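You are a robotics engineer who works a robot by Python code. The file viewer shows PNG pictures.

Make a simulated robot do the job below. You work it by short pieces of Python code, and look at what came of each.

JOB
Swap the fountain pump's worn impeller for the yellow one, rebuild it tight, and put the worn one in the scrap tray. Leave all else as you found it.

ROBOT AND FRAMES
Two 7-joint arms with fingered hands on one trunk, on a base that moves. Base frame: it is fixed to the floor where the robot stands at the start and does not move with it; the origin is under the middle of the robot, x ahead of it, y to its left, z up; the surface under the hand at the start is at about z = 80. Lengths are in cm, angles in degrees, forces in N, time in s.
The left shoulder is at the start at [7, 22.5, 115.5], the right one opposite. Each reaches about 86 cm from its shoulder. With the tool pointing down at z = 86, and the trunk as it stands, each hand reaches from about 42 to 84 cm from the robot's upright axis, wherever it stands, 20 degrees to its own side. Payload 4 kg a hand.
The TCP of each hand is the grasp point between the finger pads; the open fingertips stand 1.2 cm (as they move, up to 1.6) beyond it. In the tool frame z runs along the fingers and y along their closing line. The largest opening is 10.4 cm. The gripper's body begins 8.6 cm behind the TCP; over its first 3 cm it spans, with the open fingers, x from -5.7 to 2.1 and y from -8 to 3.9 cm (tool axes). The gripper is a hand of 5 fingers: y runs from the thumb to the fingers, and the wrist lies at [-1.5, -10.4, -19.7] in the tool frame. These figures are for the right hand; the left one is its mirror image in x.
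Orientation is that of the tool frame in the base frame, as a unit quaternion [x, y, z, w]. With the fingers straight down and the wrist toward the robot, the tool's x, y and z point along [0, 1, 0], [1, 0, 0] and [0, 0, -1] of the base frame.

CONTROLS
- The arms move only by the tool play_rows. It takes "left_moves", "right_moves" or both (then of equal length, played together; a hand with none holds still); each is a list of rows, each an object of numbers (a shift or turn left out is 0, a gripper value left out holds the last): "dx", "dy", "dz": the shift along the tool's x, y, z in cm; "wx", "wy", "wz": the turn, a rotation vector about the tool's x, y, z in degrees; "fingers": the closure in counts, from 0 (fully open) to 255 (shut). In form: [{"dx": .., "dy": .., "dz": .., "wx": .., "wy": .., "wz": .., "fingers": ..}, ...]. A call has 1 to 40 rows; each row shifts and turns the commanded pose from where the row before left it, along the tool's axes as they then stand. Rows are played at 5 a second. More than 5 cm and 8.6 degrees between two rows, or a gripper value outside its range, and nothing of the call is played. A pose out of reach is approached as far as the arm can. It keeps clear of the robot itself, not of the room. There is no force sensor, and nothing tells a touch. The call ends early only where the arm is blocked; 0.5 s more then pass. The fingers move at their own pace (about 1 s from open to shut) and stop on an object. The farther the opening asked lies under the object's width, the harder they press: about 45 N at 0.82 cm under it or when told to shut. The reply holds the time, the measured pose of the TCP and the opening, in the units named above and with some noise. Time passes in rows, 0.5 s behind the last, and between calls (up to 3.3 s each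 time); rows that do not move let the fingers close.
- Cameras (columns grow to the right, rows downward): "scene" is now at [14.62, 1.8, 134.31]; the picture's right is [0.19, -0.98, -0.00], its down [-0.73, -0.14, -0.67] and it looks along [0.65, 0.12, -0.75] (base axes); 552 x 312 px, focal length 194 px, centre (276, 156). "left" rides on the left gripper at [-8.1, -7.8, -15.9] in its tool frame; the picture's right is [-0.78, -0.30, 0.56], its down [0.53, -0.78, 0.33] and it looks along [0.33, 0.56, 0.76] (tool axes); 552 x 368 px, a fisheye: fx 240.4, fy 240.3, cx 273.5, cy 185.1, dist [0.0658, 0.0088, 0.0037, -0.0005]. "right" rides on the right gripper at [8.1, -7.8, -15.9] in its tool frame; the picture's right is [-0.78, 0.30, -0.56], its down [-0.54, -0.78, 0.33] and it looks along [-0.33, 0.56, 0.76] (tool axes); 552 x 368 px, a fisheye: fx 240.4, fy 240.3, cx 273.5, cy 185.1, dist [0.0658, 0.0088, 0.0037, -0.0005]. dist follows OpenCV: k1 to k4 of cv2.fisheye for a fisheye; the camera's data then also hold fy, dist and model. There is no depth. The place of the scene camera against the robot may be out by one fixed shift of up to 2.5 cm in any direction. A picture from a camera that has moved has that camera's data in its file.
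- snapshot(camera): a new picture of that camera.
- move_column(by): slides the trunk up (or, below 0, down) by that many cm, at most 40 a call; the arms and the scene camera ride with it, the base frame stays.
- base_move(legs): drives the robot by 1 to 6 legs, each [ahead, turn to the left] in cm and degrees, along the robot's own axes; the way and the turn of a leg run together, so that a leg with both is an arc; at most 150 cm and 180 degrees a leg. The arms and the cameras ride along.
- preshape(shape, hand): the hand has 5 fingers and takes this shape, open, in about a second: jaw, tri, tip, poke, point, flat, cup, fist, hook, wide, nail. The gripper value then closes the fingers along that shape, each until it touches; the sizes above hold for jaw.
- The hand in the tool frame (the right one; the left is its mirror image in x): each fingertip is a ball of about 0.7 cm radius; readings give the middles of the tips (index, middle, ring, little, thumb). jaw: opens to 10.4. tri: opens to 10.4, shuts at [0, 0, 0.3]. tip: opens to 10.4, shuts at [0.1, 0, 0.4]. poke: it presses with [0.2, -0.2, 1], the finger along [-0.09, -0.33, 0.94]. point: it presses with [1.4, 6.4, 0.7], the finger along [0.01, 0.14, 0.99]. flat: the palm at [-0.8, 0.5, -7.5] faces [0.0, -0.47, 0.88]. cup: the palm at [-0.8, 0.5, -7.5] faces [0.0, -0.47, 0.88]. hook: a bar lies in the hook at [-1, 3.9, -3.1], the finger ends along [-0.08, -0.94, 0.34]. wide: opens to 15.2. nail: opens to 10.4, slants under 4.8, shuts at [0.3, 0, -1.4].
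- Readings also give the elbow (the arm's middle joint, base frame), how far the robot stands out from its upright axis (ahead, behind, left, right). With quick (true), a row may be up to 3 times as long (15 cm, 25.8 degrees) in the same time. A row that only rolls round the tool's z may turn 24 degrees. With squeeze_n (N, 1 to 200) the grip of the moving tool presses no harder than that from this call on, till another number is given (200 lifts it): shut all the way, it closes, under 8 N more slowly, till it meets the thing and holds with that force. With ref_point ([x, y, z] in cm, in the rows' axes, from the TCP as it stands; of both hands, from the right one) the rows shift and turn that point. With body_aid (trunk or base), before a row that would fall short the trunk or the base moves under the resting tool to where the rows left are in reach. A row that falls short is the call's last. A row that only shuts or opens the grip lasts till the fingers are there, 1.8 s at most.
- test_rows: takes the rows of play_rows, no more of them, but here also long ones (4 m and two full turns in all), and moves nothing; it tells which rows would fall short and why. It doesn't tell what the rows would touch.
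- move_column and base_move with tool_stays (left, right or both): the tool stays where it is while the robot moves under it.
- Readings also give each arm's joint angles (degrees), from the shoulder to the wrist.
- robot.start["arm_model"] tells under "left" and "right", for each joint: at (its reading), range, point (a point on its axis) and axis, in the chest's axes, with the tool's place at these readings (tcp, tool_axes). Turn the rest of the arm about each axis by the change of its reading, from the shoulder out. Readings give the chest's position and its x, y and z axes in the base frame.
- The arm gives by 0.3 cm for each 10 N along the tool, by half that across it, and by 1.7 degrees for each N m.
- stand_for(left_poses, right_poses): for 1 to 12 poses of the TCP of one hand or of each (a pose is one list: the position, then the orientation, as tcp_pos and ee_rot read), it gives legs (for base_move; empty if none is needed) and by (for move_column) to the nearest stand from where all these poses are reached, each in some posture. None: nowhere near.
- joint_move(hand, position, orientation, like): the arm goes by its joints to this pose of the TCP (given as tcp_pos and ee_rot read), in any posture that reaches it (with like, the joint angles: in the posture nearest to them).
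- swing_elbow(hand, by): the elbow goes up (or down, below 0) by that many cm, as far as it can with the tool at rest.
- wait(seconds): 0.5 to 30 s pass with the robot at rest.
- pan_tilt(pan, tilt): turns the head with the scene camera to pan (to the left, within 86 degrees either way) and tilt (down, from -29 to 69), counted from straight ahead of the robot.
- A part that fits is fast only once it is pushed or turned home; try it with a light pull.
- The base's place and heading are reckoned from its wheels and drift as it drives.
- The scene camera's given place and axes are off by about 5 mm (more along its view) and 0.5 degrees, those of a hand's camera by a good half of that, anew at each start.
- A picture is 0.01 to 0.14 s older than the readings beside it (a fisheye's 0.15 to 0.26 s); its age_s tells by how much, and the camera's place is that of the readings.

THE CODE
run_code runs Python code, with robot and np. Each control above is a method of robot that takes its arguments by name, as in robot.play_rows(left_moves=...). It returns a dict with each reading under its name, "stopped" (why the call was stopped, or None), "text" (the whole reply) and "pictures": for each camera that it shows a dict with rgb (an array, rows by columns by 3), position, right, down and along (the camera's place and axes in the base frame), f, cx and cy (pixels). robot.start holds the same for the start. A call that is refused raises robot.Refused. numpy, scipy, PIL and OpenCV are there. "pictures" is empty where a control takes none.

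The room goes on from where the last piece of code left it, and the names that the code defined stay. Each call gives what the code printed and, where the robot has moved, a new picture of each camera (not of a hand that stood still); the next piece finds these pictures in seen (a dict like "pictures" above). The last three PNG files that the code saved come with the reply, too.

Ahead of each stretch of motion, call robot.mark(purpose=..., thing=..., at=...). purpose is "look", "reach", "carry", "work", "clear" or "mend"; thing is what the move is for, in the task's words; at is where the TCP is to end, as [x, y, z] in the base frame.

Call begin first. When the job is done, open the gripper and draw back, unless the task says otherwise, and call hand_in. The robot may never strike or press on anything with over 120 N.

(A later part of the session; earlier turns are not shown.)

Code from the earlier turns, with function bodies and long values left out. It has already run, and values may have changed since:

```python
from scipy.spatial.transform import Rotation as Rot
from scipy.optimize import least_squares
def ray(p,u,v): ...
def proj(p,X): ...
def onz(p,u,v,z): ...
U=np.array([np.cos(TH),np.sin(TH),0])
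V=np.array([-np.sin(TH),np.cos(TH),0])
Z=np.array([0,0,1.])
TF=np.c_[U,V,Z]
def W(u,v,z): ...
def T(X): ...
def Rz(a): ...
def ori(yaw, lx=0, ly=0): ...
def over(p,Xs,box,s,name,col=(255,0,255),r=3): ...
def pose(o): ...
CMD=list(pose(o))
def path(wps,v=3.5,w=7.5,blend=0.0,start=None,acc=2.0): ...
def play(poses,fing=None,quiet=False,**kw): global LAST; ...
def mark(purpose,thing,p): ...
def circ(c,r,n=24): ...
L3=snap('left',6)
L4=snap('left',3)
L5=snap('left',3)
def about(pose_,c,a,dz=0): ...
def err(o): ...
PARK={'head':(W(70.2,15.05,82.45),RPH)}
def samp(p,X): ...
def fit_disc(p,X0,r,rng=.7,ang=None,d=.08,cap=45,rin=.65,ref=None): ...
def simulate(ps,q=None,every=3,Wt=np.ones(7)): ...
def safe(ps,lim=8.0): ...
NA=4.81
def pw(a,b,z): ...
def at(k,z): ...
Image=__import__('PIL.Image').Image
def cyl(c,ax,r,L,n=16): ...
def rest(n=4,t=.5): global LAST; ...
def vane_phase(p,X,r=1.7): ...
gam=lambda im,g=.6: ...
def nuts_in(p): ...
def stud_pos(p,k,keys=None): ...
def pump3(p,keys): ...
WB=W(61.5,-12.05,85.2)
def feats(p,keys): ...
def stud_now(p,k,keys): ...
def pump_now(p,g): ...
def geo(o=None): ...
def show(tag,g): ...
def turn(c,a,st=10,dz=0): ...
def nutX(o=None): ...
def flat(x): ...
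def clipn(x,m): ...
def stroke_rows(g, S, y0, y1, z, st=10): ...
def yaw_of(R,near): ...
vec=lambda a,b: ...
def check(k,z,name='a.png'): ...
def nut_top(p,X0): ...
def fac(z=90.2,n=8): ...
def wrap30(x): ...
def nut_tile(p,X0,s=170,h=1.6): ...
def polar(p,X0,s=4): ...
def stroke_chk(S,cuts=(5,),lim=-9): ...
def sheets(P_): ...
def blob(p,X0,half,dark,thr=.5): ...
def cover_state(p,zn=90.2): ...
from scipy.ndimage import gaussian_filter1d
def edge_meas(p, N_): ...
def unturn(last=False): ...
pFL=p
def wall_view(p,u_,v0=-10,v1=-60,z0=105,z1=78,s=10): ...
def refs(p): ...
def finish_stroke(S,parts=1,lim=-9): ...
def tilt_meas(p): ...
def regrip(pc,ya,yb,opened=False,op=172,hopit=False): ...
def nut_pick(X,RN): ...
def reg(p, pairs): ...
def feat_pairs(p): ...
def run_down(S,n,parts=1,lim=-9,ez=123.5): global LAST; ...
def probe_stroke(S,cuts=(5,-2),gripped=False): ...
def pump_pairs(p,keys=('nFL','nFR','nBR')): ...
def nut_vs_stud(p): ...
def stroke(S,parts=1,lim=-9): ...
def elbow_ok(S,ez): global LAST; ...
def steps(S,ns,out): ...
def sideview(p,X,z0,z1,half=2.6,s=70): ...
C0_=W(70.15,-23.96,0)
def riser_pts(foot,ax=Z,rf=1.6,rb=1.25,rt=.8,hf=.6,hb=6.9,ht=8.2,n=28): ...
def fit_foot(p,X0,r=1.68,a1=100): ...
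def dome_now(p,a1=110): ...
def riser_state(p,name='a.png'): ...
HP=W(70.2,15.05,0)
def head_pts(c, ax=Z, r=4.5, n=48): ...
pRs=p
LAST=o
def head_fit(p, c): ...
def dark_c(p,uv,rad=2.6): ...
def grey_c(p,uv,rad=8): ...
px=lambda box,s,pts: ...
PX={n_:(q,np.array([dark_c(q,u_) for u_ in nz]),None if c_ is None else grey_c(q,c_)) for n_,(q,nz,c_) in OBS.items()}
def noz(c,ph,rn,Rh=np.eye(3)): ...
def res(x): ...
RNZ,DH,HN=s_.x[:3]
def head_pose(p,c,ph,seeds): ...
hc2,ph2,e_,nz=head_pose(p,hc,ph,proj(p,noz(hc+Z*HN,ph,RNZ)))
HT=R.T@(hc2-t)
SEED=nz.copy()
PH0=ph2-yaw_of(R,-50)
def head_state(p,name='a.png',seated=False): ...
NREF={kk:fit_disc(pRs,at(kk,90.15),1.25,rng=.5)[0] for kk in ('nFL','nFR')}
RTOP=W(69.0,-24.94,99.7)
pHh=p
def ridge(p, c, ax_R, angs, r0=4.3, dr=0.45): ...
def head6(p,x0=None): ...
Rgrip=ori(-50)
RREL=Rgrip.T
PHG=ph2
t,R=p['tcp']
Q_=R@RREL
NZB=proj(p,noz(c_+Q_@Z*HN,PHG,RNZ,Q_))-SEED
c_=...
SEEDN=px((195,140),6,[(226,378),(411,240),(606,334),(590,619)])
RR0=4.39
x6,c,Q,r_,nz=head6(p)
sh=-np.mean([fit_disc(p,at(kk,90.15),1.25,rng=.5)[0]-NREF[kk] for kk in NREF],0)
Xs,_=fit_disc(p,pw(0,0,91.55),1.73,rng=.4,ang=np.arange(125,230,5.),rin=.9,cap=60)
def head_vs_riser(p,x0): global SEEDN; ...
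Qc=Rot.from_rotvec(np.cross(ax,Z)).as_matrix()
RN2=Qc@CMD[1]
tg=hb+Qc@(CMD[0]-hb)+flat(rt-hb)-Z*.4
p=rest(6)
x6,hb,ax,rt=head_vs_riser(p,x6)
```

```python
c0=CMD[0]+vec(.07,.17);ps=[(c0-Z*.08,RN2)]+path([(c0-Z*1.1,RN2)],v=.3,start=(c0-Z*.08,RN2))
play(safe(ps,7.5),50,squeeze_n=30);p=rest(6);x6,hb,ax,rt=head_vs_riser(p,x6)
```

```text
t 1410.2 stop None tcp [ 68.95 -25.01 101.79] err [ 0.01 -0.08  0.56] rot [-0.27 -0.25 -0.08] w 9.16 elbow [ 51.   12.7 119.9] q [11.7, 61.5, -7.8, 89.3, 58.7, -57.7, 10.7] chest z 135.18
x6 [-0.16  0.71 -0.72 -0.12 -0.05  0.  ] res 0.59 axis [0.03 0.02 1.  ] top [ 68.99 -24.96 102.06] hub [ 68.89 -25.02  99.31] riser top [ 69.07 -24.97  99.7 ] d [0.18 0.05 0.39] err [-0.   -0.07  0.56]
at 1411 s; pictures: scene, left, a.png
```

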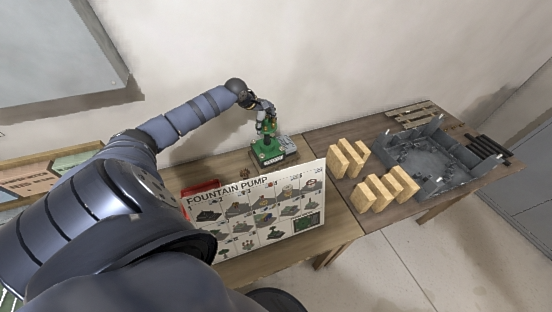

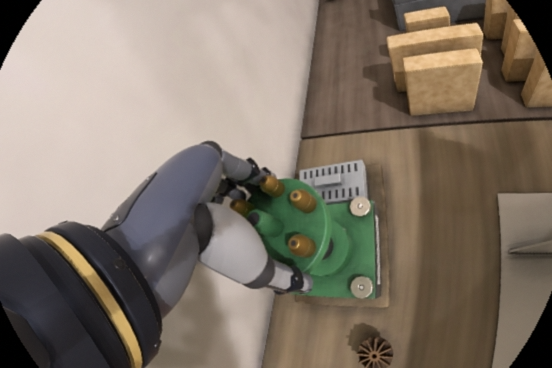

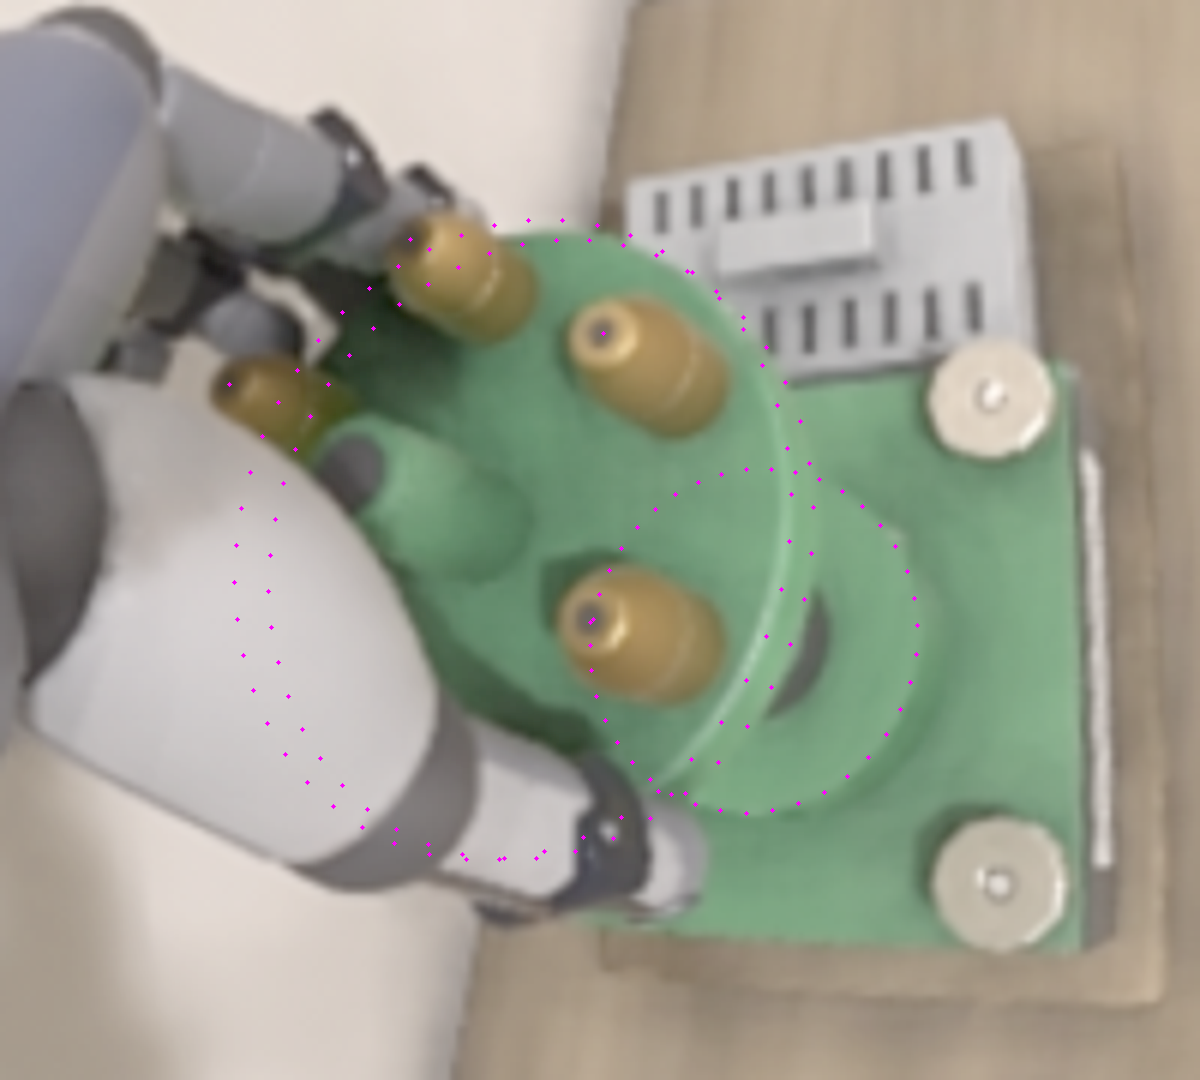

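```python
Qc=Rot.from_rotvec(np.cross(ax,Z)).as_matrix();RN3=Qc@CMD[1];piv=hb-Z*.36
tg=piv+Qc@(CMD[0]-piv)+vec(-.07,-.06)-Z*.1
play(safe(path([(tg,RN3)],v=.1,w=.8),7.5),50,squeeze_n=30);p=rest(6);x6,hb,ax,rt=head_vs_riser(p,x6)
```

```text
t 1411.9 stop None tcp [ 68.76 -25.1  101.65] err [-0.03 -0.05  0.52] rot [-0.19  0.08  0.01] w 9.21 elbow [ 51.4  12.6 119.8] q [12.2, 61.3, -9.0, 90.4, 55.6, -58.4, 12.4] chest z 135.17
x6 [ 0.23  1.24  0.35 -0.08 -0.1  -0.08] res 0.24 axis [ 0.   -0.01  1.  ] top [ 68.82 -25.02 101.99] hub [ 68.82 -24.99  99.24] riser top [ 69.06 -24.95  99.7 ] d [0.24 0.04 0.46] err [-0.02 -0.07  0.51]
at 1412 s; pictures: scene, a.png
```

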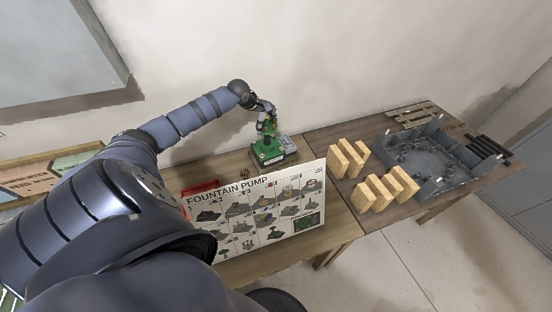

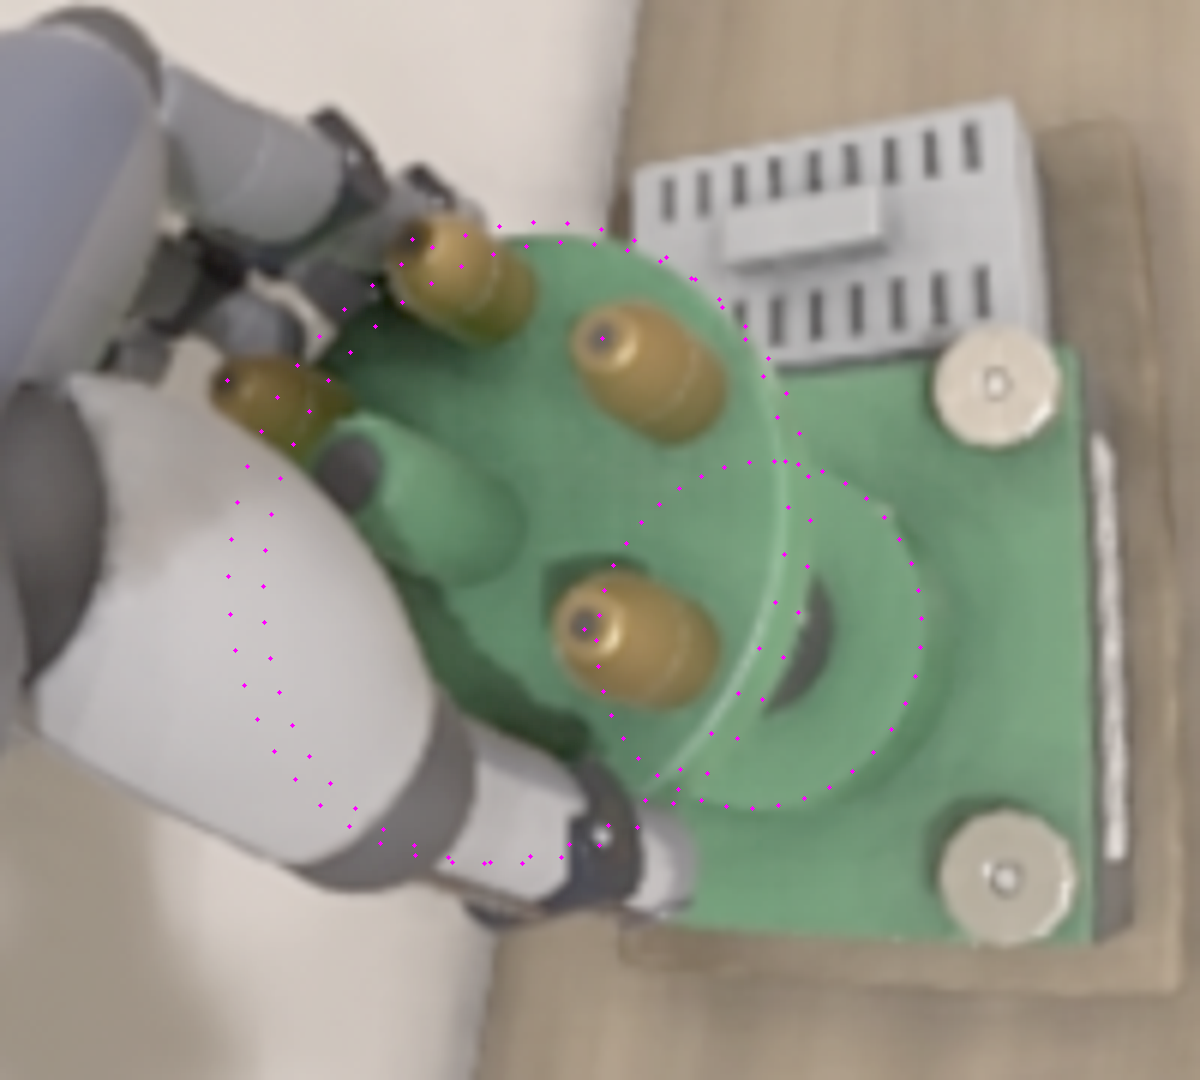

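```python
mark('work','press the spray head home',pw(0,0,100.8))
tg=CMD[0]+vec(.04,.02)-Z*.5
play(safe(path([(tg,RN3)],v=.2),7.5),50,squeeze_n=30);print(LAST['left_fingertips']);p=rest(6);x6,hb,ax,rt=head_vs_riser(p,x6)
```

```text
t 1413.5 stop None tcp [ 68.68 -25.09 101.53] err [-0.15 -0.07  0.9 ] rot [-0.41  0.04  0.16] w 9.21 elbow [ 51.3  12.5 119.6] q [12.1, 61.1, -9.0, 90.3, 55.4, -58.1, 12.4] chest z 135.24
[[-0.61, 4.89, 0.46], [1.1, 4.89, 0.51], [2.73, 4.89, 0.04], [4.25, 5.01, -1.53], [0.0, -4.91, 0.48]]
x6 [ 0.18  2.38  0.08 -0.04 -0.08 -0.09] res 0.21 axis [-0.02 -0.02  1.  ] top [ 68.77 -24.99 101.89] hub [ 68.81 -24.94  99.14] riser top [ 69.   -24.92  99.7 ] d [0.18 0.02 0.56] err [-0.15 -0.06  0.9 ]
at 1414 s; pictures: scene, a.png
```

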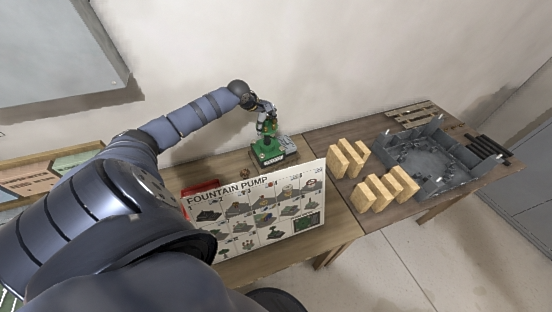

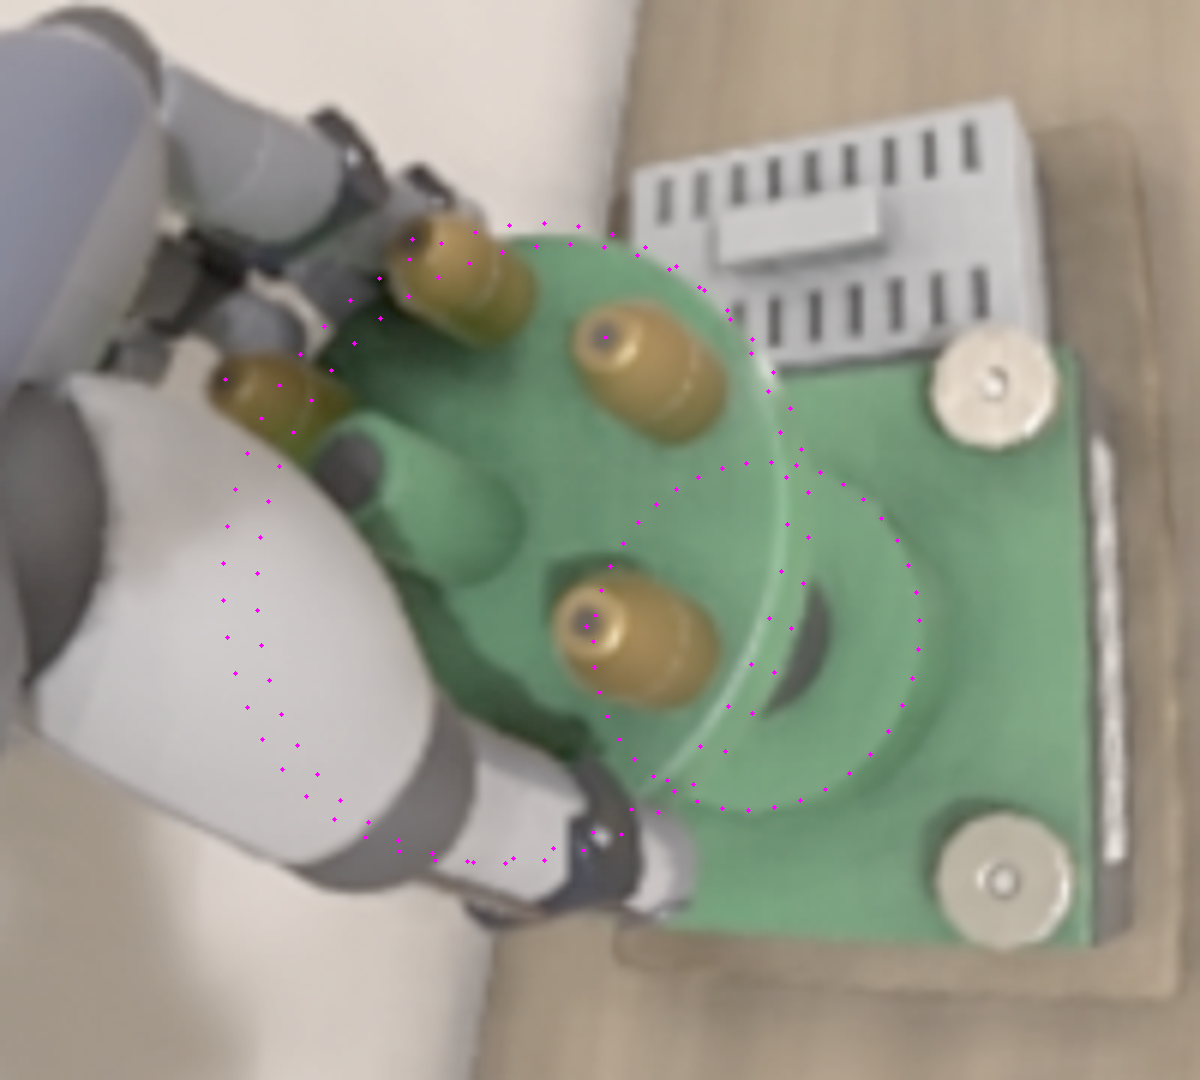

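```python
Qc=Rot.from_rotvec(np.cross(ax,Z)*.7).as_matrix();piv=hb-Z*.6
R4=CMD[1].copy();c4=CMD[0]+vec(.08,.05)
cen=flat(hb-(pose(LAST)[0]-CMD[0]))+vec(.08,.05)*0
ps=[about((c4,R4),cen,a,dz) for a,dz in ((0,0),(-3,0),(-7,-.03),(-11,-.06),(-12,-.08),(-9,-.1),(-5,-.12),(-1,-.14),(0,-.15))]
play(safe(ps,7.5),50,squeeze_n=30);print(LAST['left_fingertips']);p=rest(6);x6,hb,ax,rt=head_vs_riser(p,x6)
```

```text
t 1416.4 stop None tcp [ 68.77 -25.19 101.36] err [-0.14 -0.22  0.88] rot [-0.51 -0.09 -0.35] w 9.2 elbow [ 51.2  12.5 119.7] q [11.8, 61.3, -9.2, 90.0, 55.8, -57.3, 11.7] chest z 135.24
[[-0.75, 4.88, 0.57], [1.0, 4.9, 0.46], [2.73, 4.89, 0.04], [4.25, 5.01, -1.53], [0.0, -4.91, 0.48]]
x6 [ 0.08  0.45  0.4  -0.14 -0.08 -0.08] res 0.26 axis [0.01 0.   1.  ] top [ 68.83 -25.14 101.71] hub [ 68.81 -25.15  98.96] riser top [ 69.  -25.1  99.7] d [0.19 0.05 0.74] err [-0.1  -0.22  0.87]
at 1417 s; pictures: scene, a.png
```

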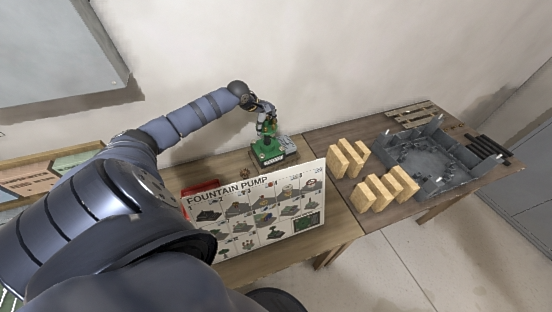

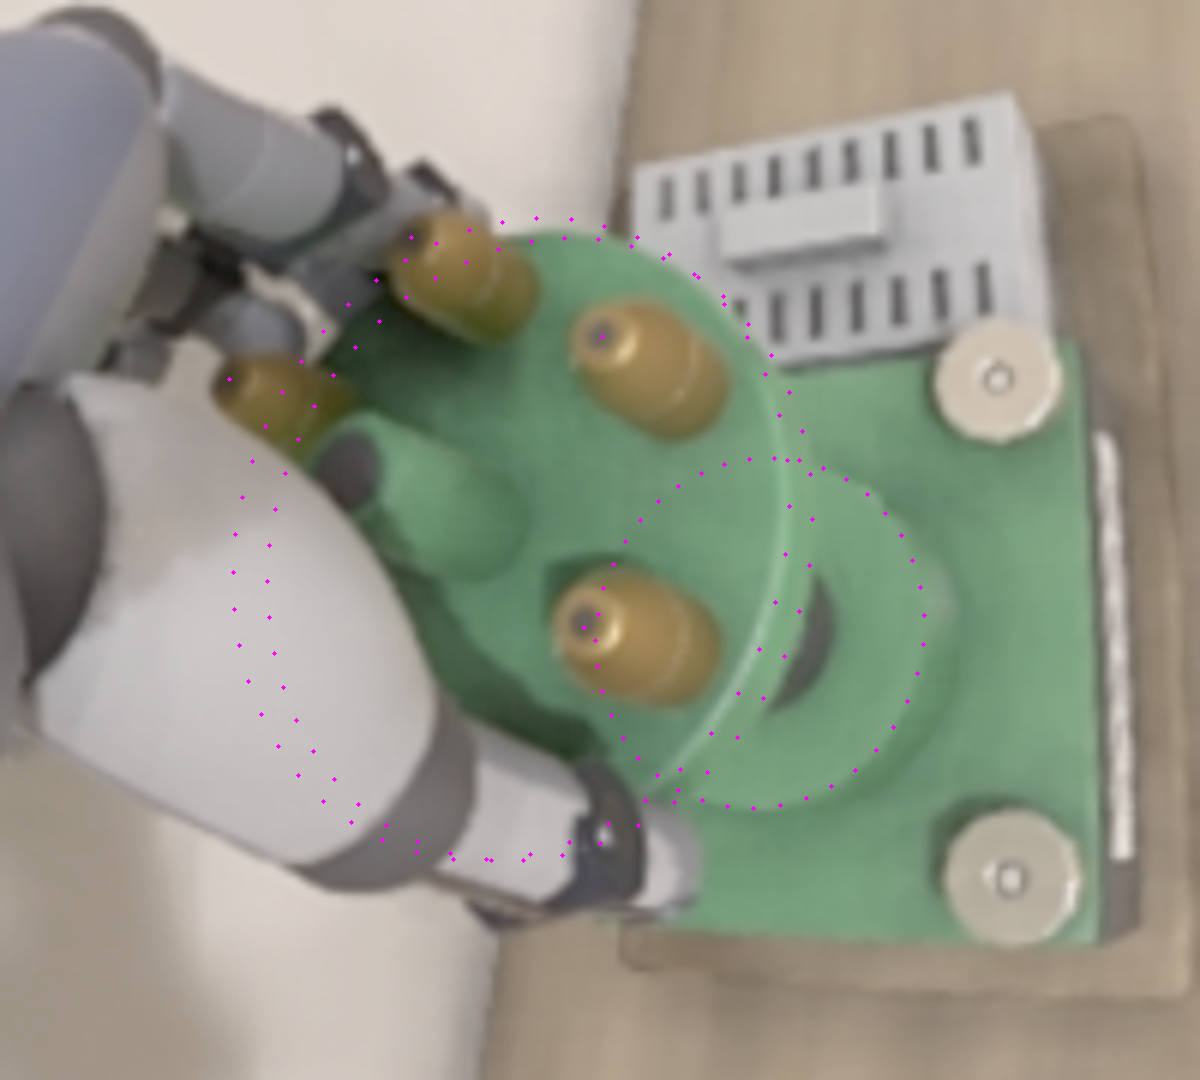

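```python
tg=CMD[0]-Z*.95
play(safe(path([(tg,CMD[1].copy())],v=.2),7.5),50,squeeze_n=30);print(LAST['left_fingertips']);p=rest(6);x6,hb,ax,rt=head_vs_riser(p,x6);pPress=p
```

```text
t 1418.2 stop None tcp [ 68.87 -24.93 100.96] err [-0.04  0.04  1.43] rot [-0.88 -0.62 -0.09] w 9.16 elbow [ 50.6  12.6 119.8] q [11.5, 60.8, -9.2, 89.7, 55.1, -56.4, 11.9] chest z 135.25
[[-0.65, 4.86, 0.61], [1.07, 4.87, 0.41], [2.73, 4.89, 0.04], [4.25, 5.01, -1.53], [-0.2, -4.9, 0.43]]
x6 [ 0.46  2.37 -1.35 -0.12 -0.09 -0.11] res 0.4 axis [-0.02 -0.01  1.  ] top [ 68.89 -24.87 101.34] hub [ 68.95 -24.83  98.59] riser top [ 69.1  -24.82  99.7 ] d [0.15 0.   1.11] err [-0.04  0.04  1.43]
at 1419 s; pictures: scene, left, a.png
```

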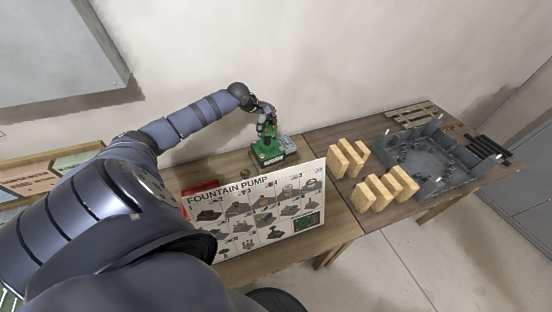

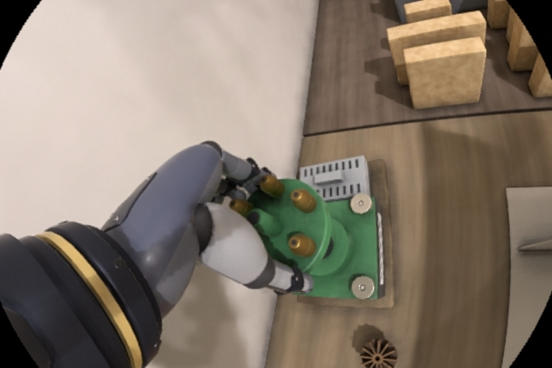

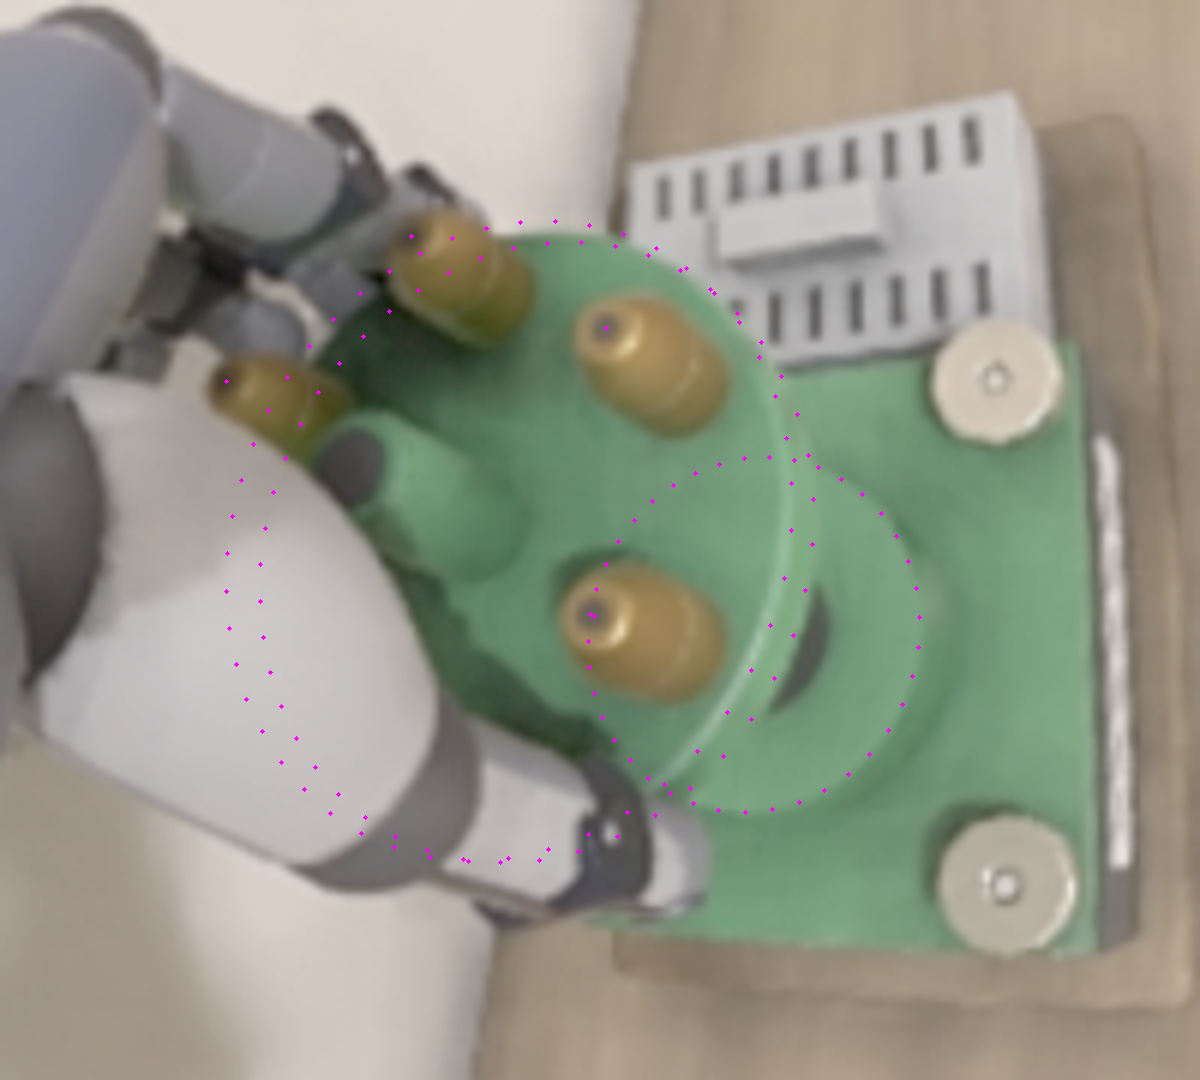

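```python
def pump_scale(p,cen,yaw,keys=(('nFL',(-1,1)),('nFR',(-1,-1)))):
    Ns=[]
    for kk,(a,b) in keys:
        X0=flat(cen)+TF@Rz(yaw)@np.array([a*NA,b*NA,0])+Z*90.17;X,_=fit_disc(p,X0,1.25,rng=.5);Ns.append(X)
    vd=p['position']-cen;a0=np.degrees(np.arctan2(vd@V,vd@U));dm,s2=fit_disc(p,flat(cen)+Z*91.5,3.45,rng=.4,ang=a0+np.arange(-45,76,4.),d=.1,rin=.9,cap=80)
    ft,_=fit_disc(p,flat(cen)+Z*91.55,1.73,rng=.4,ang=a0+np.arange(-30,41,4.),rin=.93,cap=60)
    L=np.linalg.norm(Ns[0]-Ns[1]);H=p['position'][2]-90.17
    return L,H,H*2*NA/L,T((Ns[0]+Ns[1])/2),T(dm),T(ft)
print(2*NA)
for nm,q,cen,yw in (('L3',L3,C0_,.9),('L4',L4,C0_,.9),('L5',L5,C0_,.9),('free',pHh,pw(0,0,0),6.3),('press',pPress,pw(0,0,0),6.3),('riser',pRs,pw(0,0,0),6.3)):
    L,H,H2,mn,dm,ft=pump_scale(q,cen,yw);print(nm,'L %.3f H %.2f true H %.2f'%(L,H,H2),'mid',mn,'dome',dm,'foot',ft)
# distance from the camera to the head by the size of the nozzle pattern
def head_depth(q,nz,c,ph):
    def res(x): return (proj(q,noz(c+x[0]*U+x[1]*V+Z*(HN+x[3]),x[2],RNZ))-nz).ravel()
    s=least_squares(res,[0,0,ph,0]);return T(c+s.x[0]*U+s.x[1]*V+Z*s.x[3]),np.abs(s.fun).max().round(2)
for nm in ('L3','L5'): print(nm,head_depth(PX[nm][0],PX[nm][1],W(70.2,-24.1,101.1),-29))
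print('press',head_depth(pPress,SEEDN,W(68.9,-24.9,101.3),-23))
```

```text
9.62
L3 L 9.516 H 30.47 true H 30.80 mid [ 65.56 -24.22  90.17] dome [ 70.33 -24.11  91.5 ] foot [ 70.56 -23.79  91.55]
L4 L 9.532 H 26.66 true H 26.91 mid [ 65.6  -24.37  90.17] dome [ 70.34 -24.24  91.5 ] foot [ 70.38 -24.24  91.55]
L5 L 9.573 H 26.90 true H 27.03 mid [ 65.58 -24.32  90.17] dome [ 70.3  -24.26  91.5 ] foot [ 70.38 -24.2   91.55]
free L 9.659 H 29.05 true H 28.94 mid [ 64.25 -25.71  90.17] dome [ 68.85 -24.99  91.5 ] foot [ 68.93 -24.99  91.55]
press L 9.626 H 27.17 true H 27.15 mid [ 64.43 -25.54  90.17] dome [ 69.04 -24.8   91.5 ] foot [ 69.1  -24.84  91.55]
riser L 9.655 H 28.73 true H 28.63 mid [ 64.33 -25.65  90.17] dome [ 68.95 -24.91  91.5 ] foot [ 69.01 -24.95  91.55]
L3 (array([ 70.22, -24.07, 101.1 ]), np.float64(0.25))
L5 (array([ 70.35, -24.24, 101.07]), np.float64(0.24))
press (array([ 68.81, -24.88, 101.39]), np.float64(0.65))
at 1419 s; pictures: none, as the robot has not moved
```

```python
R4=CMD[1].copy();c4=CMD[0]+vec(.06,.02);cen=flat(hb-(pose(LAST)[0]-CMD[0]))
ps=[about((c4,R4),cen,a,dz) for a,dz in ((3,-.03),(7,-.08),(10,-.12),(8,-.16),(4,-.19),(1,-.2),(0,-.2))]
play(safe(ps,7.5),50,squeeze_n=30);print(LAST['left_fingertips']);p=rest(8);x6,hb,ax,rt=head_vs_riser(p,x6);pPress2=p
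def head_height(p,x6):
    L,H,H2,mn,dm,ft=pump_scale(p,pw(0,0,0),6.3);x,c,Q,r_,nz=head6(p,x6);print('  L %.3f true H %.2f  head over nuts %.2f'%(L,H2,H2-(p['position'][2]-c[2])),'dome',dm,'foot',ft,'ph',round(PHG+np.degrees(np.arctan2((Q@U)@V,(Q@U)@U)),1))
head_height(pPress,x6);head_height(p,x6)
```

```text
t 1420.3 stop None tcp [ 68.72 -25.04 100.89] err [-0.25 -0.09  1.56] rot [-0.99 -0.64  0.78] w 9.08 elbow [ 50.7  12.3 119.4] q [11.6, 60.6, -9.4, 89.7, 54.1, -56.3, 13.0] chest z 135.2
[[-0.57, 5.06, 0.46], [1.05, 4.88, 0.41], [2.73, 4.89, 0.04], [4.25, 5.01, -1.53], [-0.2, -4.9, 0.43]]
x6 [ 0.08  0.28 -1.7  -0.13 -0.08 -0.13] res 0.44 axis [0.01 0.01 1.  ] top [ 68.74 -24.98 101.3 ] hub [ 68.72 -25.01  98.55] riser top [ 68.91 -24.95  99.7 ] d [0.19 0.07 1.15] err [-0.26 -0.09  1.56]
  L 9.626 true H 27.15  head over nuts 11.15 dome [ 69.04 -24.8   91.5 ] foot [ 69.1  -24.84  91.55] ph -22.2
  L 9.651 true H 27.03  head over nuts 11.04 dome [ 68.85 -24.96  91.5 ] foot [ 68.9  -24.95  91.55] ph -21.3
at 1421 s; pictures: scene, a.png
```

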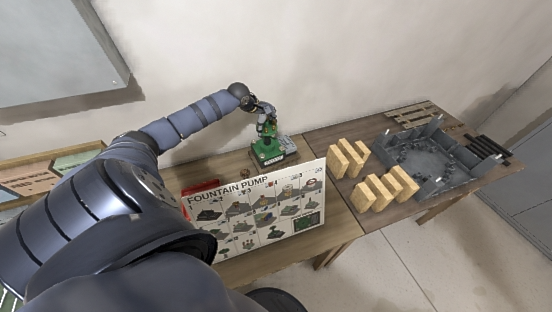

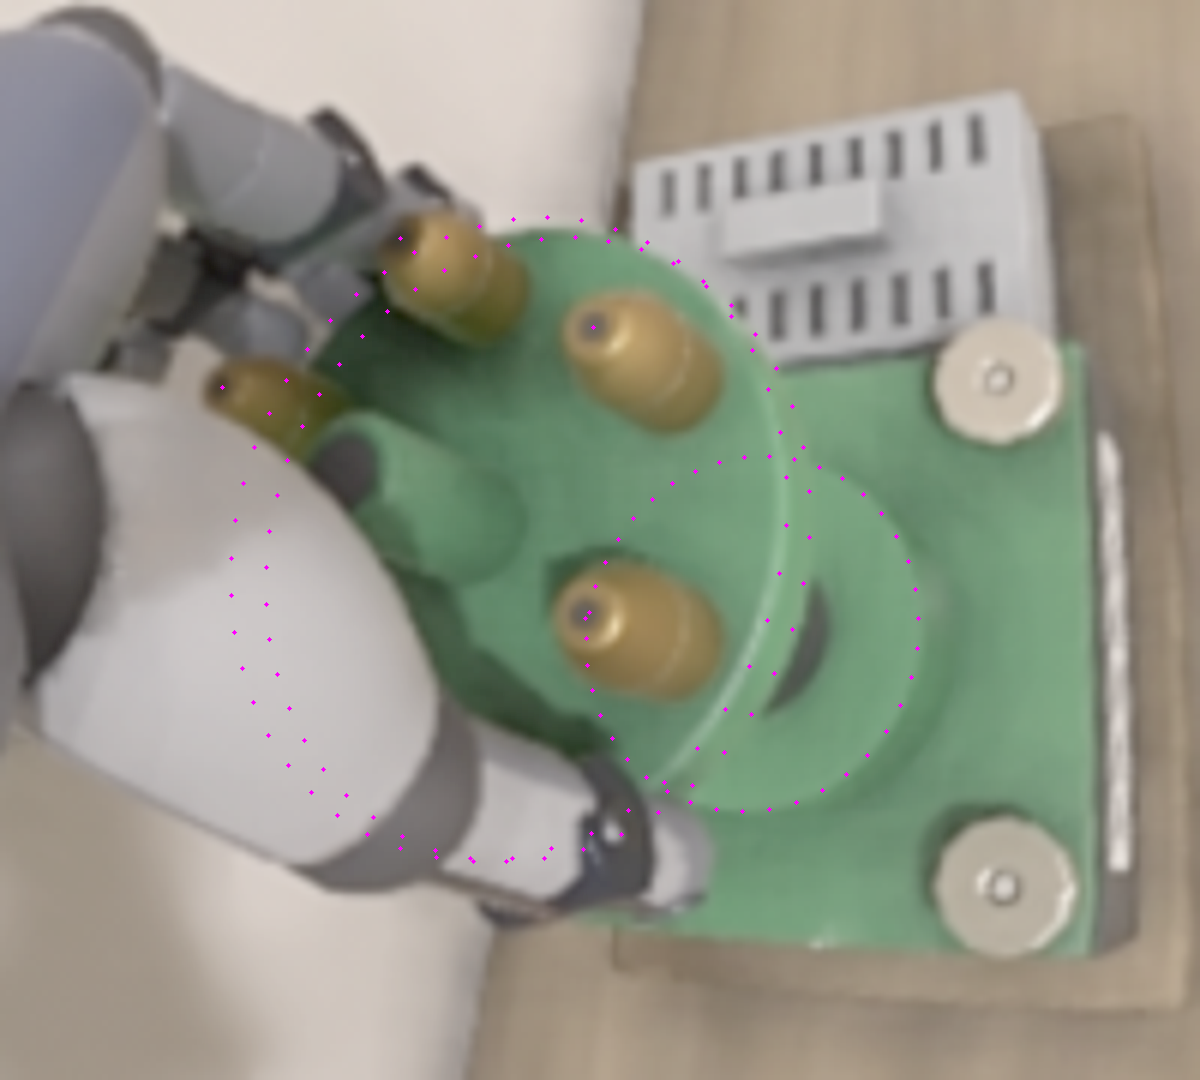

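```python
mark('work','light pull on the spray head',pw(0,0,101.1))
c=CMD[0]+vec(-.08,-.03);c[2]=101.25
play(safe(path([(c,CMD[1].copy())],v=.6),7.5),50,squeeze_n=30);print(LAST['left_fingertips']);p=rest(8);x6,hb,ax,rt=head_vs_riser(p,x6);head_height(p,x6);pPull=p
```

```text
t 1422.0 stop None tcp [ 68.74 -25.17 101.02] err [-0.15 -0.19 -0.23] rot [-0.07  0.1   0.26] w 9.13 elbow [ 51.   12.5 119.6] q [12.0, 61.3, -9.4, 90.4, 55.2, -57.9, 12.9] chest z 135.14
[[-0.57, 5.06, 0.46], [1.15, 4.86, 0.5], [2.73, 4.89, 0.04], [4.25, 5.01, -1.53], [-0.03, -4.8, 0.41]]
x6 [-0.31  0.11 -0.5  -0.13 -0.06 -0.01] res 0.37 axis [0.01 0.01 1.  ] top [ 68.8  -25.13 101.32] hub [ 68.76 -25.15  98.57] riser top [ 68.99 -25.09  99.7 ] d [0.23 0.06 1.13] err [-0.13 -0.2  -0.21]
  L 9.641 true H 27.34  head over nuts 11.09 dome [ 68.9  -25.13  91.5 ] foot [ 68.99 -25.1   91.55] ph -22.8
at 1423 s; pictures: scene, right, a.png
```

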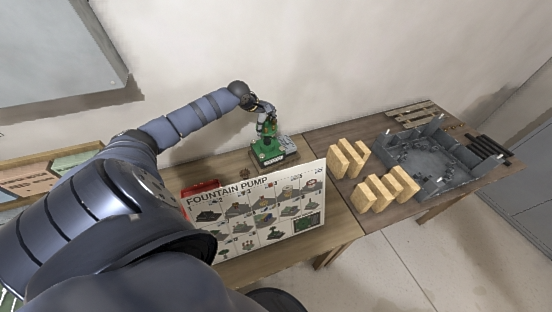

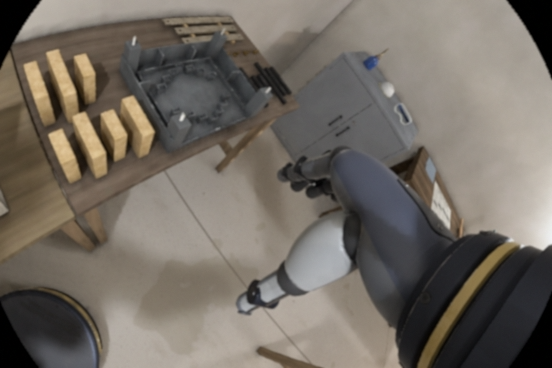

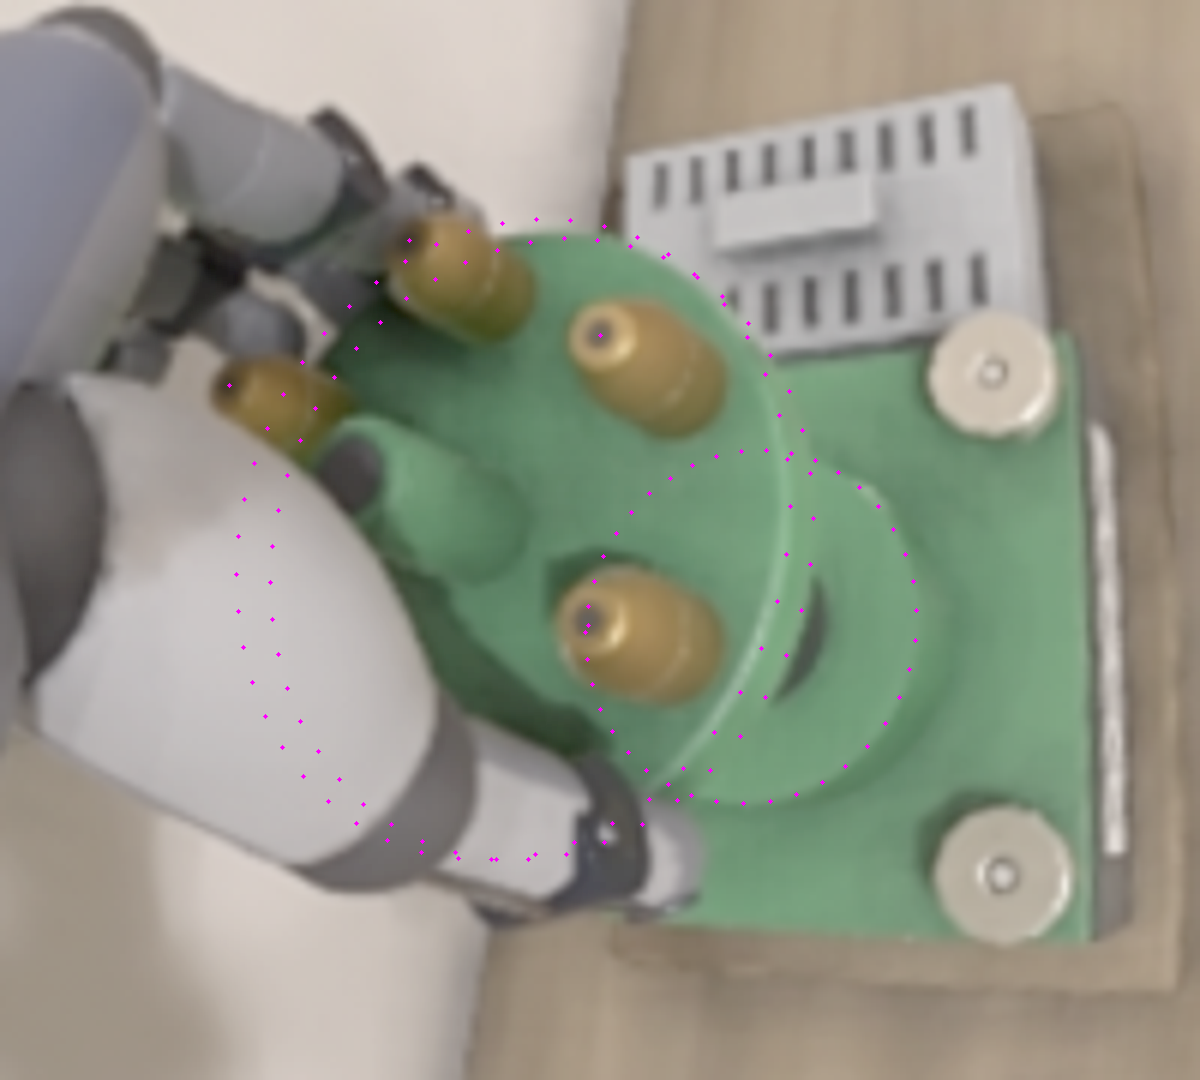

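```python
print(yaw_of(PARK['worn'][1],0),T(WB))
for nm,q in (('FL',pFL),('riser',pRs),('now',pPull)):
    F1=feats(q,['worn']);
    if F1: print(nm,F1,vane_phase(q,W(*F1['worn'],85.2)))
c0=CMD[0].copy();c0[2]=100.85;R0=CMD[1].copy();RW=ori(-82);XW=flat(WB)
ps1=[(c0,R0),(c0,R0)]+path([(c0+Z*5.3,R0),(W(63,-15,105.5),ori(-68))],v=2.6,blend=.6,start=(c0,R0));q1,mc=simulate(ps1,every=2)
ps2=path([(XW+Z*99,ori(-78)),(XW+Z*85,RW)],v=3,blend=.8,start=ps1[-1]);q2,mc=simulate(ps2,q1,every=2)
ps3=path([(XW+Z*89.5,RW),(W(57,6,89.5),RW),(W(57,7,85.5),RW)],v=3,blend=.8,start=ps2[-1]);q3,mc=simulate(ps3,q2,every=2)
```

```text
-82.0 [ 61.5  -12.05  85.2 ]
FL {'worn': array([ 61.42, -12.03])} (np.float64(6.6), np.float64(27.5))
riser {'worn': array([ 61.47, -12.  ])} (np.float64(5.6), np.float64(34.7))
now {'worn': array([ 61.49, -12.19])} (np.float64(5.7), np.float64(33.9))
[ 68.9 -25.  100.8] e 0.0 clr 14.9 elbow [ 51.  13. 120.] [ 12.  61.  -9.  90.  55. -58.  13.]
[ 68.9 -25.  102.1] e 0.02 clr 15.4 elbow [ 52.  13. 120.] [ 12.  62.  -9.  91.  56. -59.  13.]
[ 68.4 -24.2 105.9] e 0.0 clr 17.4 elbow [ 52.  14. 122.] [ 11.  66.  -6.  95.  60. -62.  14.]
[ 66.1 -20.2 105.8] e 0.01 clr 20.4 elbow [ 51.  19. 125.] [-12.  72.  11. 103.  66. -56.  12.]
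[ 63.6 -16.  105.6] e 0.0 clr 18.9 elbow [ 48.  22. 122.] [-28.  64.  30. 110.  67. -60.   2.]
[ 63.  -15.  105.5] e 0.0 clr 18.4 elbow [ 47.  23. 122.] [-31.  62.  33. 111.  68. -61.  -1.]
[ 62.7 -14.5 104.3] e 0.0 clr 17.8 elbow [ 46.  23. 121.] [-32.  61.  33. 111.  69. -60.  -4.]
[ 61.7 -12.5  99.5] e 0.01 clr 15.7 elbow [ 44.  24. 120.] [-35.  57.  31. 108.  73. -55. -19.]
[ 61.5 -12.   94.3] e 0.0 clr 13.6 elbow [ 44.  24. 119.] [-32.  55.  24. 102.  74. -49. -27.]
[ 61.5 -12.   89. ] e 0.0 clr 11.4 elbow [ 43.  23. 117.] [-27.  52.  15.  94.  75. -45. -35.]
[ 61.5 -12.   85. ] e 0.0 clr 9.9 elbow [ 43.  21. 115.] [-23.  49.  10.  87.  77. -43. -42.]
[ 61.5 -12.   86.4] e 0.0 clr 10.5 elbow [ 43.  22. 115.] [-24.  50.  12.  89.  77. -43. -40.]
[60.9 -9.8 89.5] e 0.01 clr 12.2 elbow [ 43.  24. 118.] [-33.  52.  20.  96.  79. -45. -38.]
[59.6 -4.5 89.5] e 0.01 clr 12.9 elbow [ 39.  28. 119.] [-44.  48.  29.  99.  83. -45. -46.]
[58.3  0.8 89.5] e 0.0 clr 14.2 elbow [ 36.  30. 120.] [-52.  43.  37. 100.  89. -46. -55.]
[57.2  5.5 88.8] e 0.0 clr 15.8 elbow [ 33.  32. 120.] [-56.  38.  41.  99.  94. -48. -64.]
[57.   7.  85.5] e 0.0 clr 16.1 elbow [ 32.  31. 118.] [-53.  36.  38.  93.  95. -48. -71.]
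at 1423 s; pictures: none, as the robot has not moved
```

```python
mark('clear','spray head',W(63,-15,105.5))
play(safe(ps1,7.5),0)
pDone=rest(6)
mark('reach','worn impeller',XW+Z*85.05)
o=robot.preshape(shape='tri',hand='left');LAST=o
RW=ori(-83);ps=path([(XW+Z*99,ori(-78)),(XW+Z*87.3+vec(.1,.1),RW)],v=3,blend=.8)
play(safe(ps,7.5),[int(x) for x in np.linspace(10,112,len(ps))])
p=rest(6);t,R=p['tcp'];F1=feats(p,['worn']);Xw=W(*F1['worn'],85.2);print('worn',T(Xw),vane_phase(p,Xw),'tcp',T(t),'d',T(Xw-t))
Image.fromarray(gam(over(p,circ(Xw,2.1,36),(215,160,355,300),7,None,r=2),.65)).save('a.png')
Image.fromarray(gam(over(pDone,[],(110,20,410,250),4,None,r=2),.7)).save('b.png')
```

```text
t 1425.2 stop None tcp [ 62.93 -14.78 105.72] err [-0.07  0.22  0.22] rot [0.11 0.01 0.03] w 10.08 elbow [ 47.1  23.2 122.6] q [-32.6, 62.9, 34.6, 111.3, 68.8, -60.1, -0.7] chest z 135.18
t 1428.7 stop None tcp [ 61.38 -11.84  87.58] err [-0.22  0.11  0.28] rot [-0.11  0.12  0.01] w 6.72 elbow [ 43.6  22.  116.7] q [-25.3, 51.8, 12.8, 90.3, 78.9, -44.1, -40.9] chest z 135.43
worn [ 61.37 -12.    85.2 ] (np.float64(6.6), np.float64(17.0)) tcp [ 61.37 -11.82  87.62] d [-0.   -0.18 -2.42]
at 1429 s; pictures: scene, left, a.png, b.png
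```

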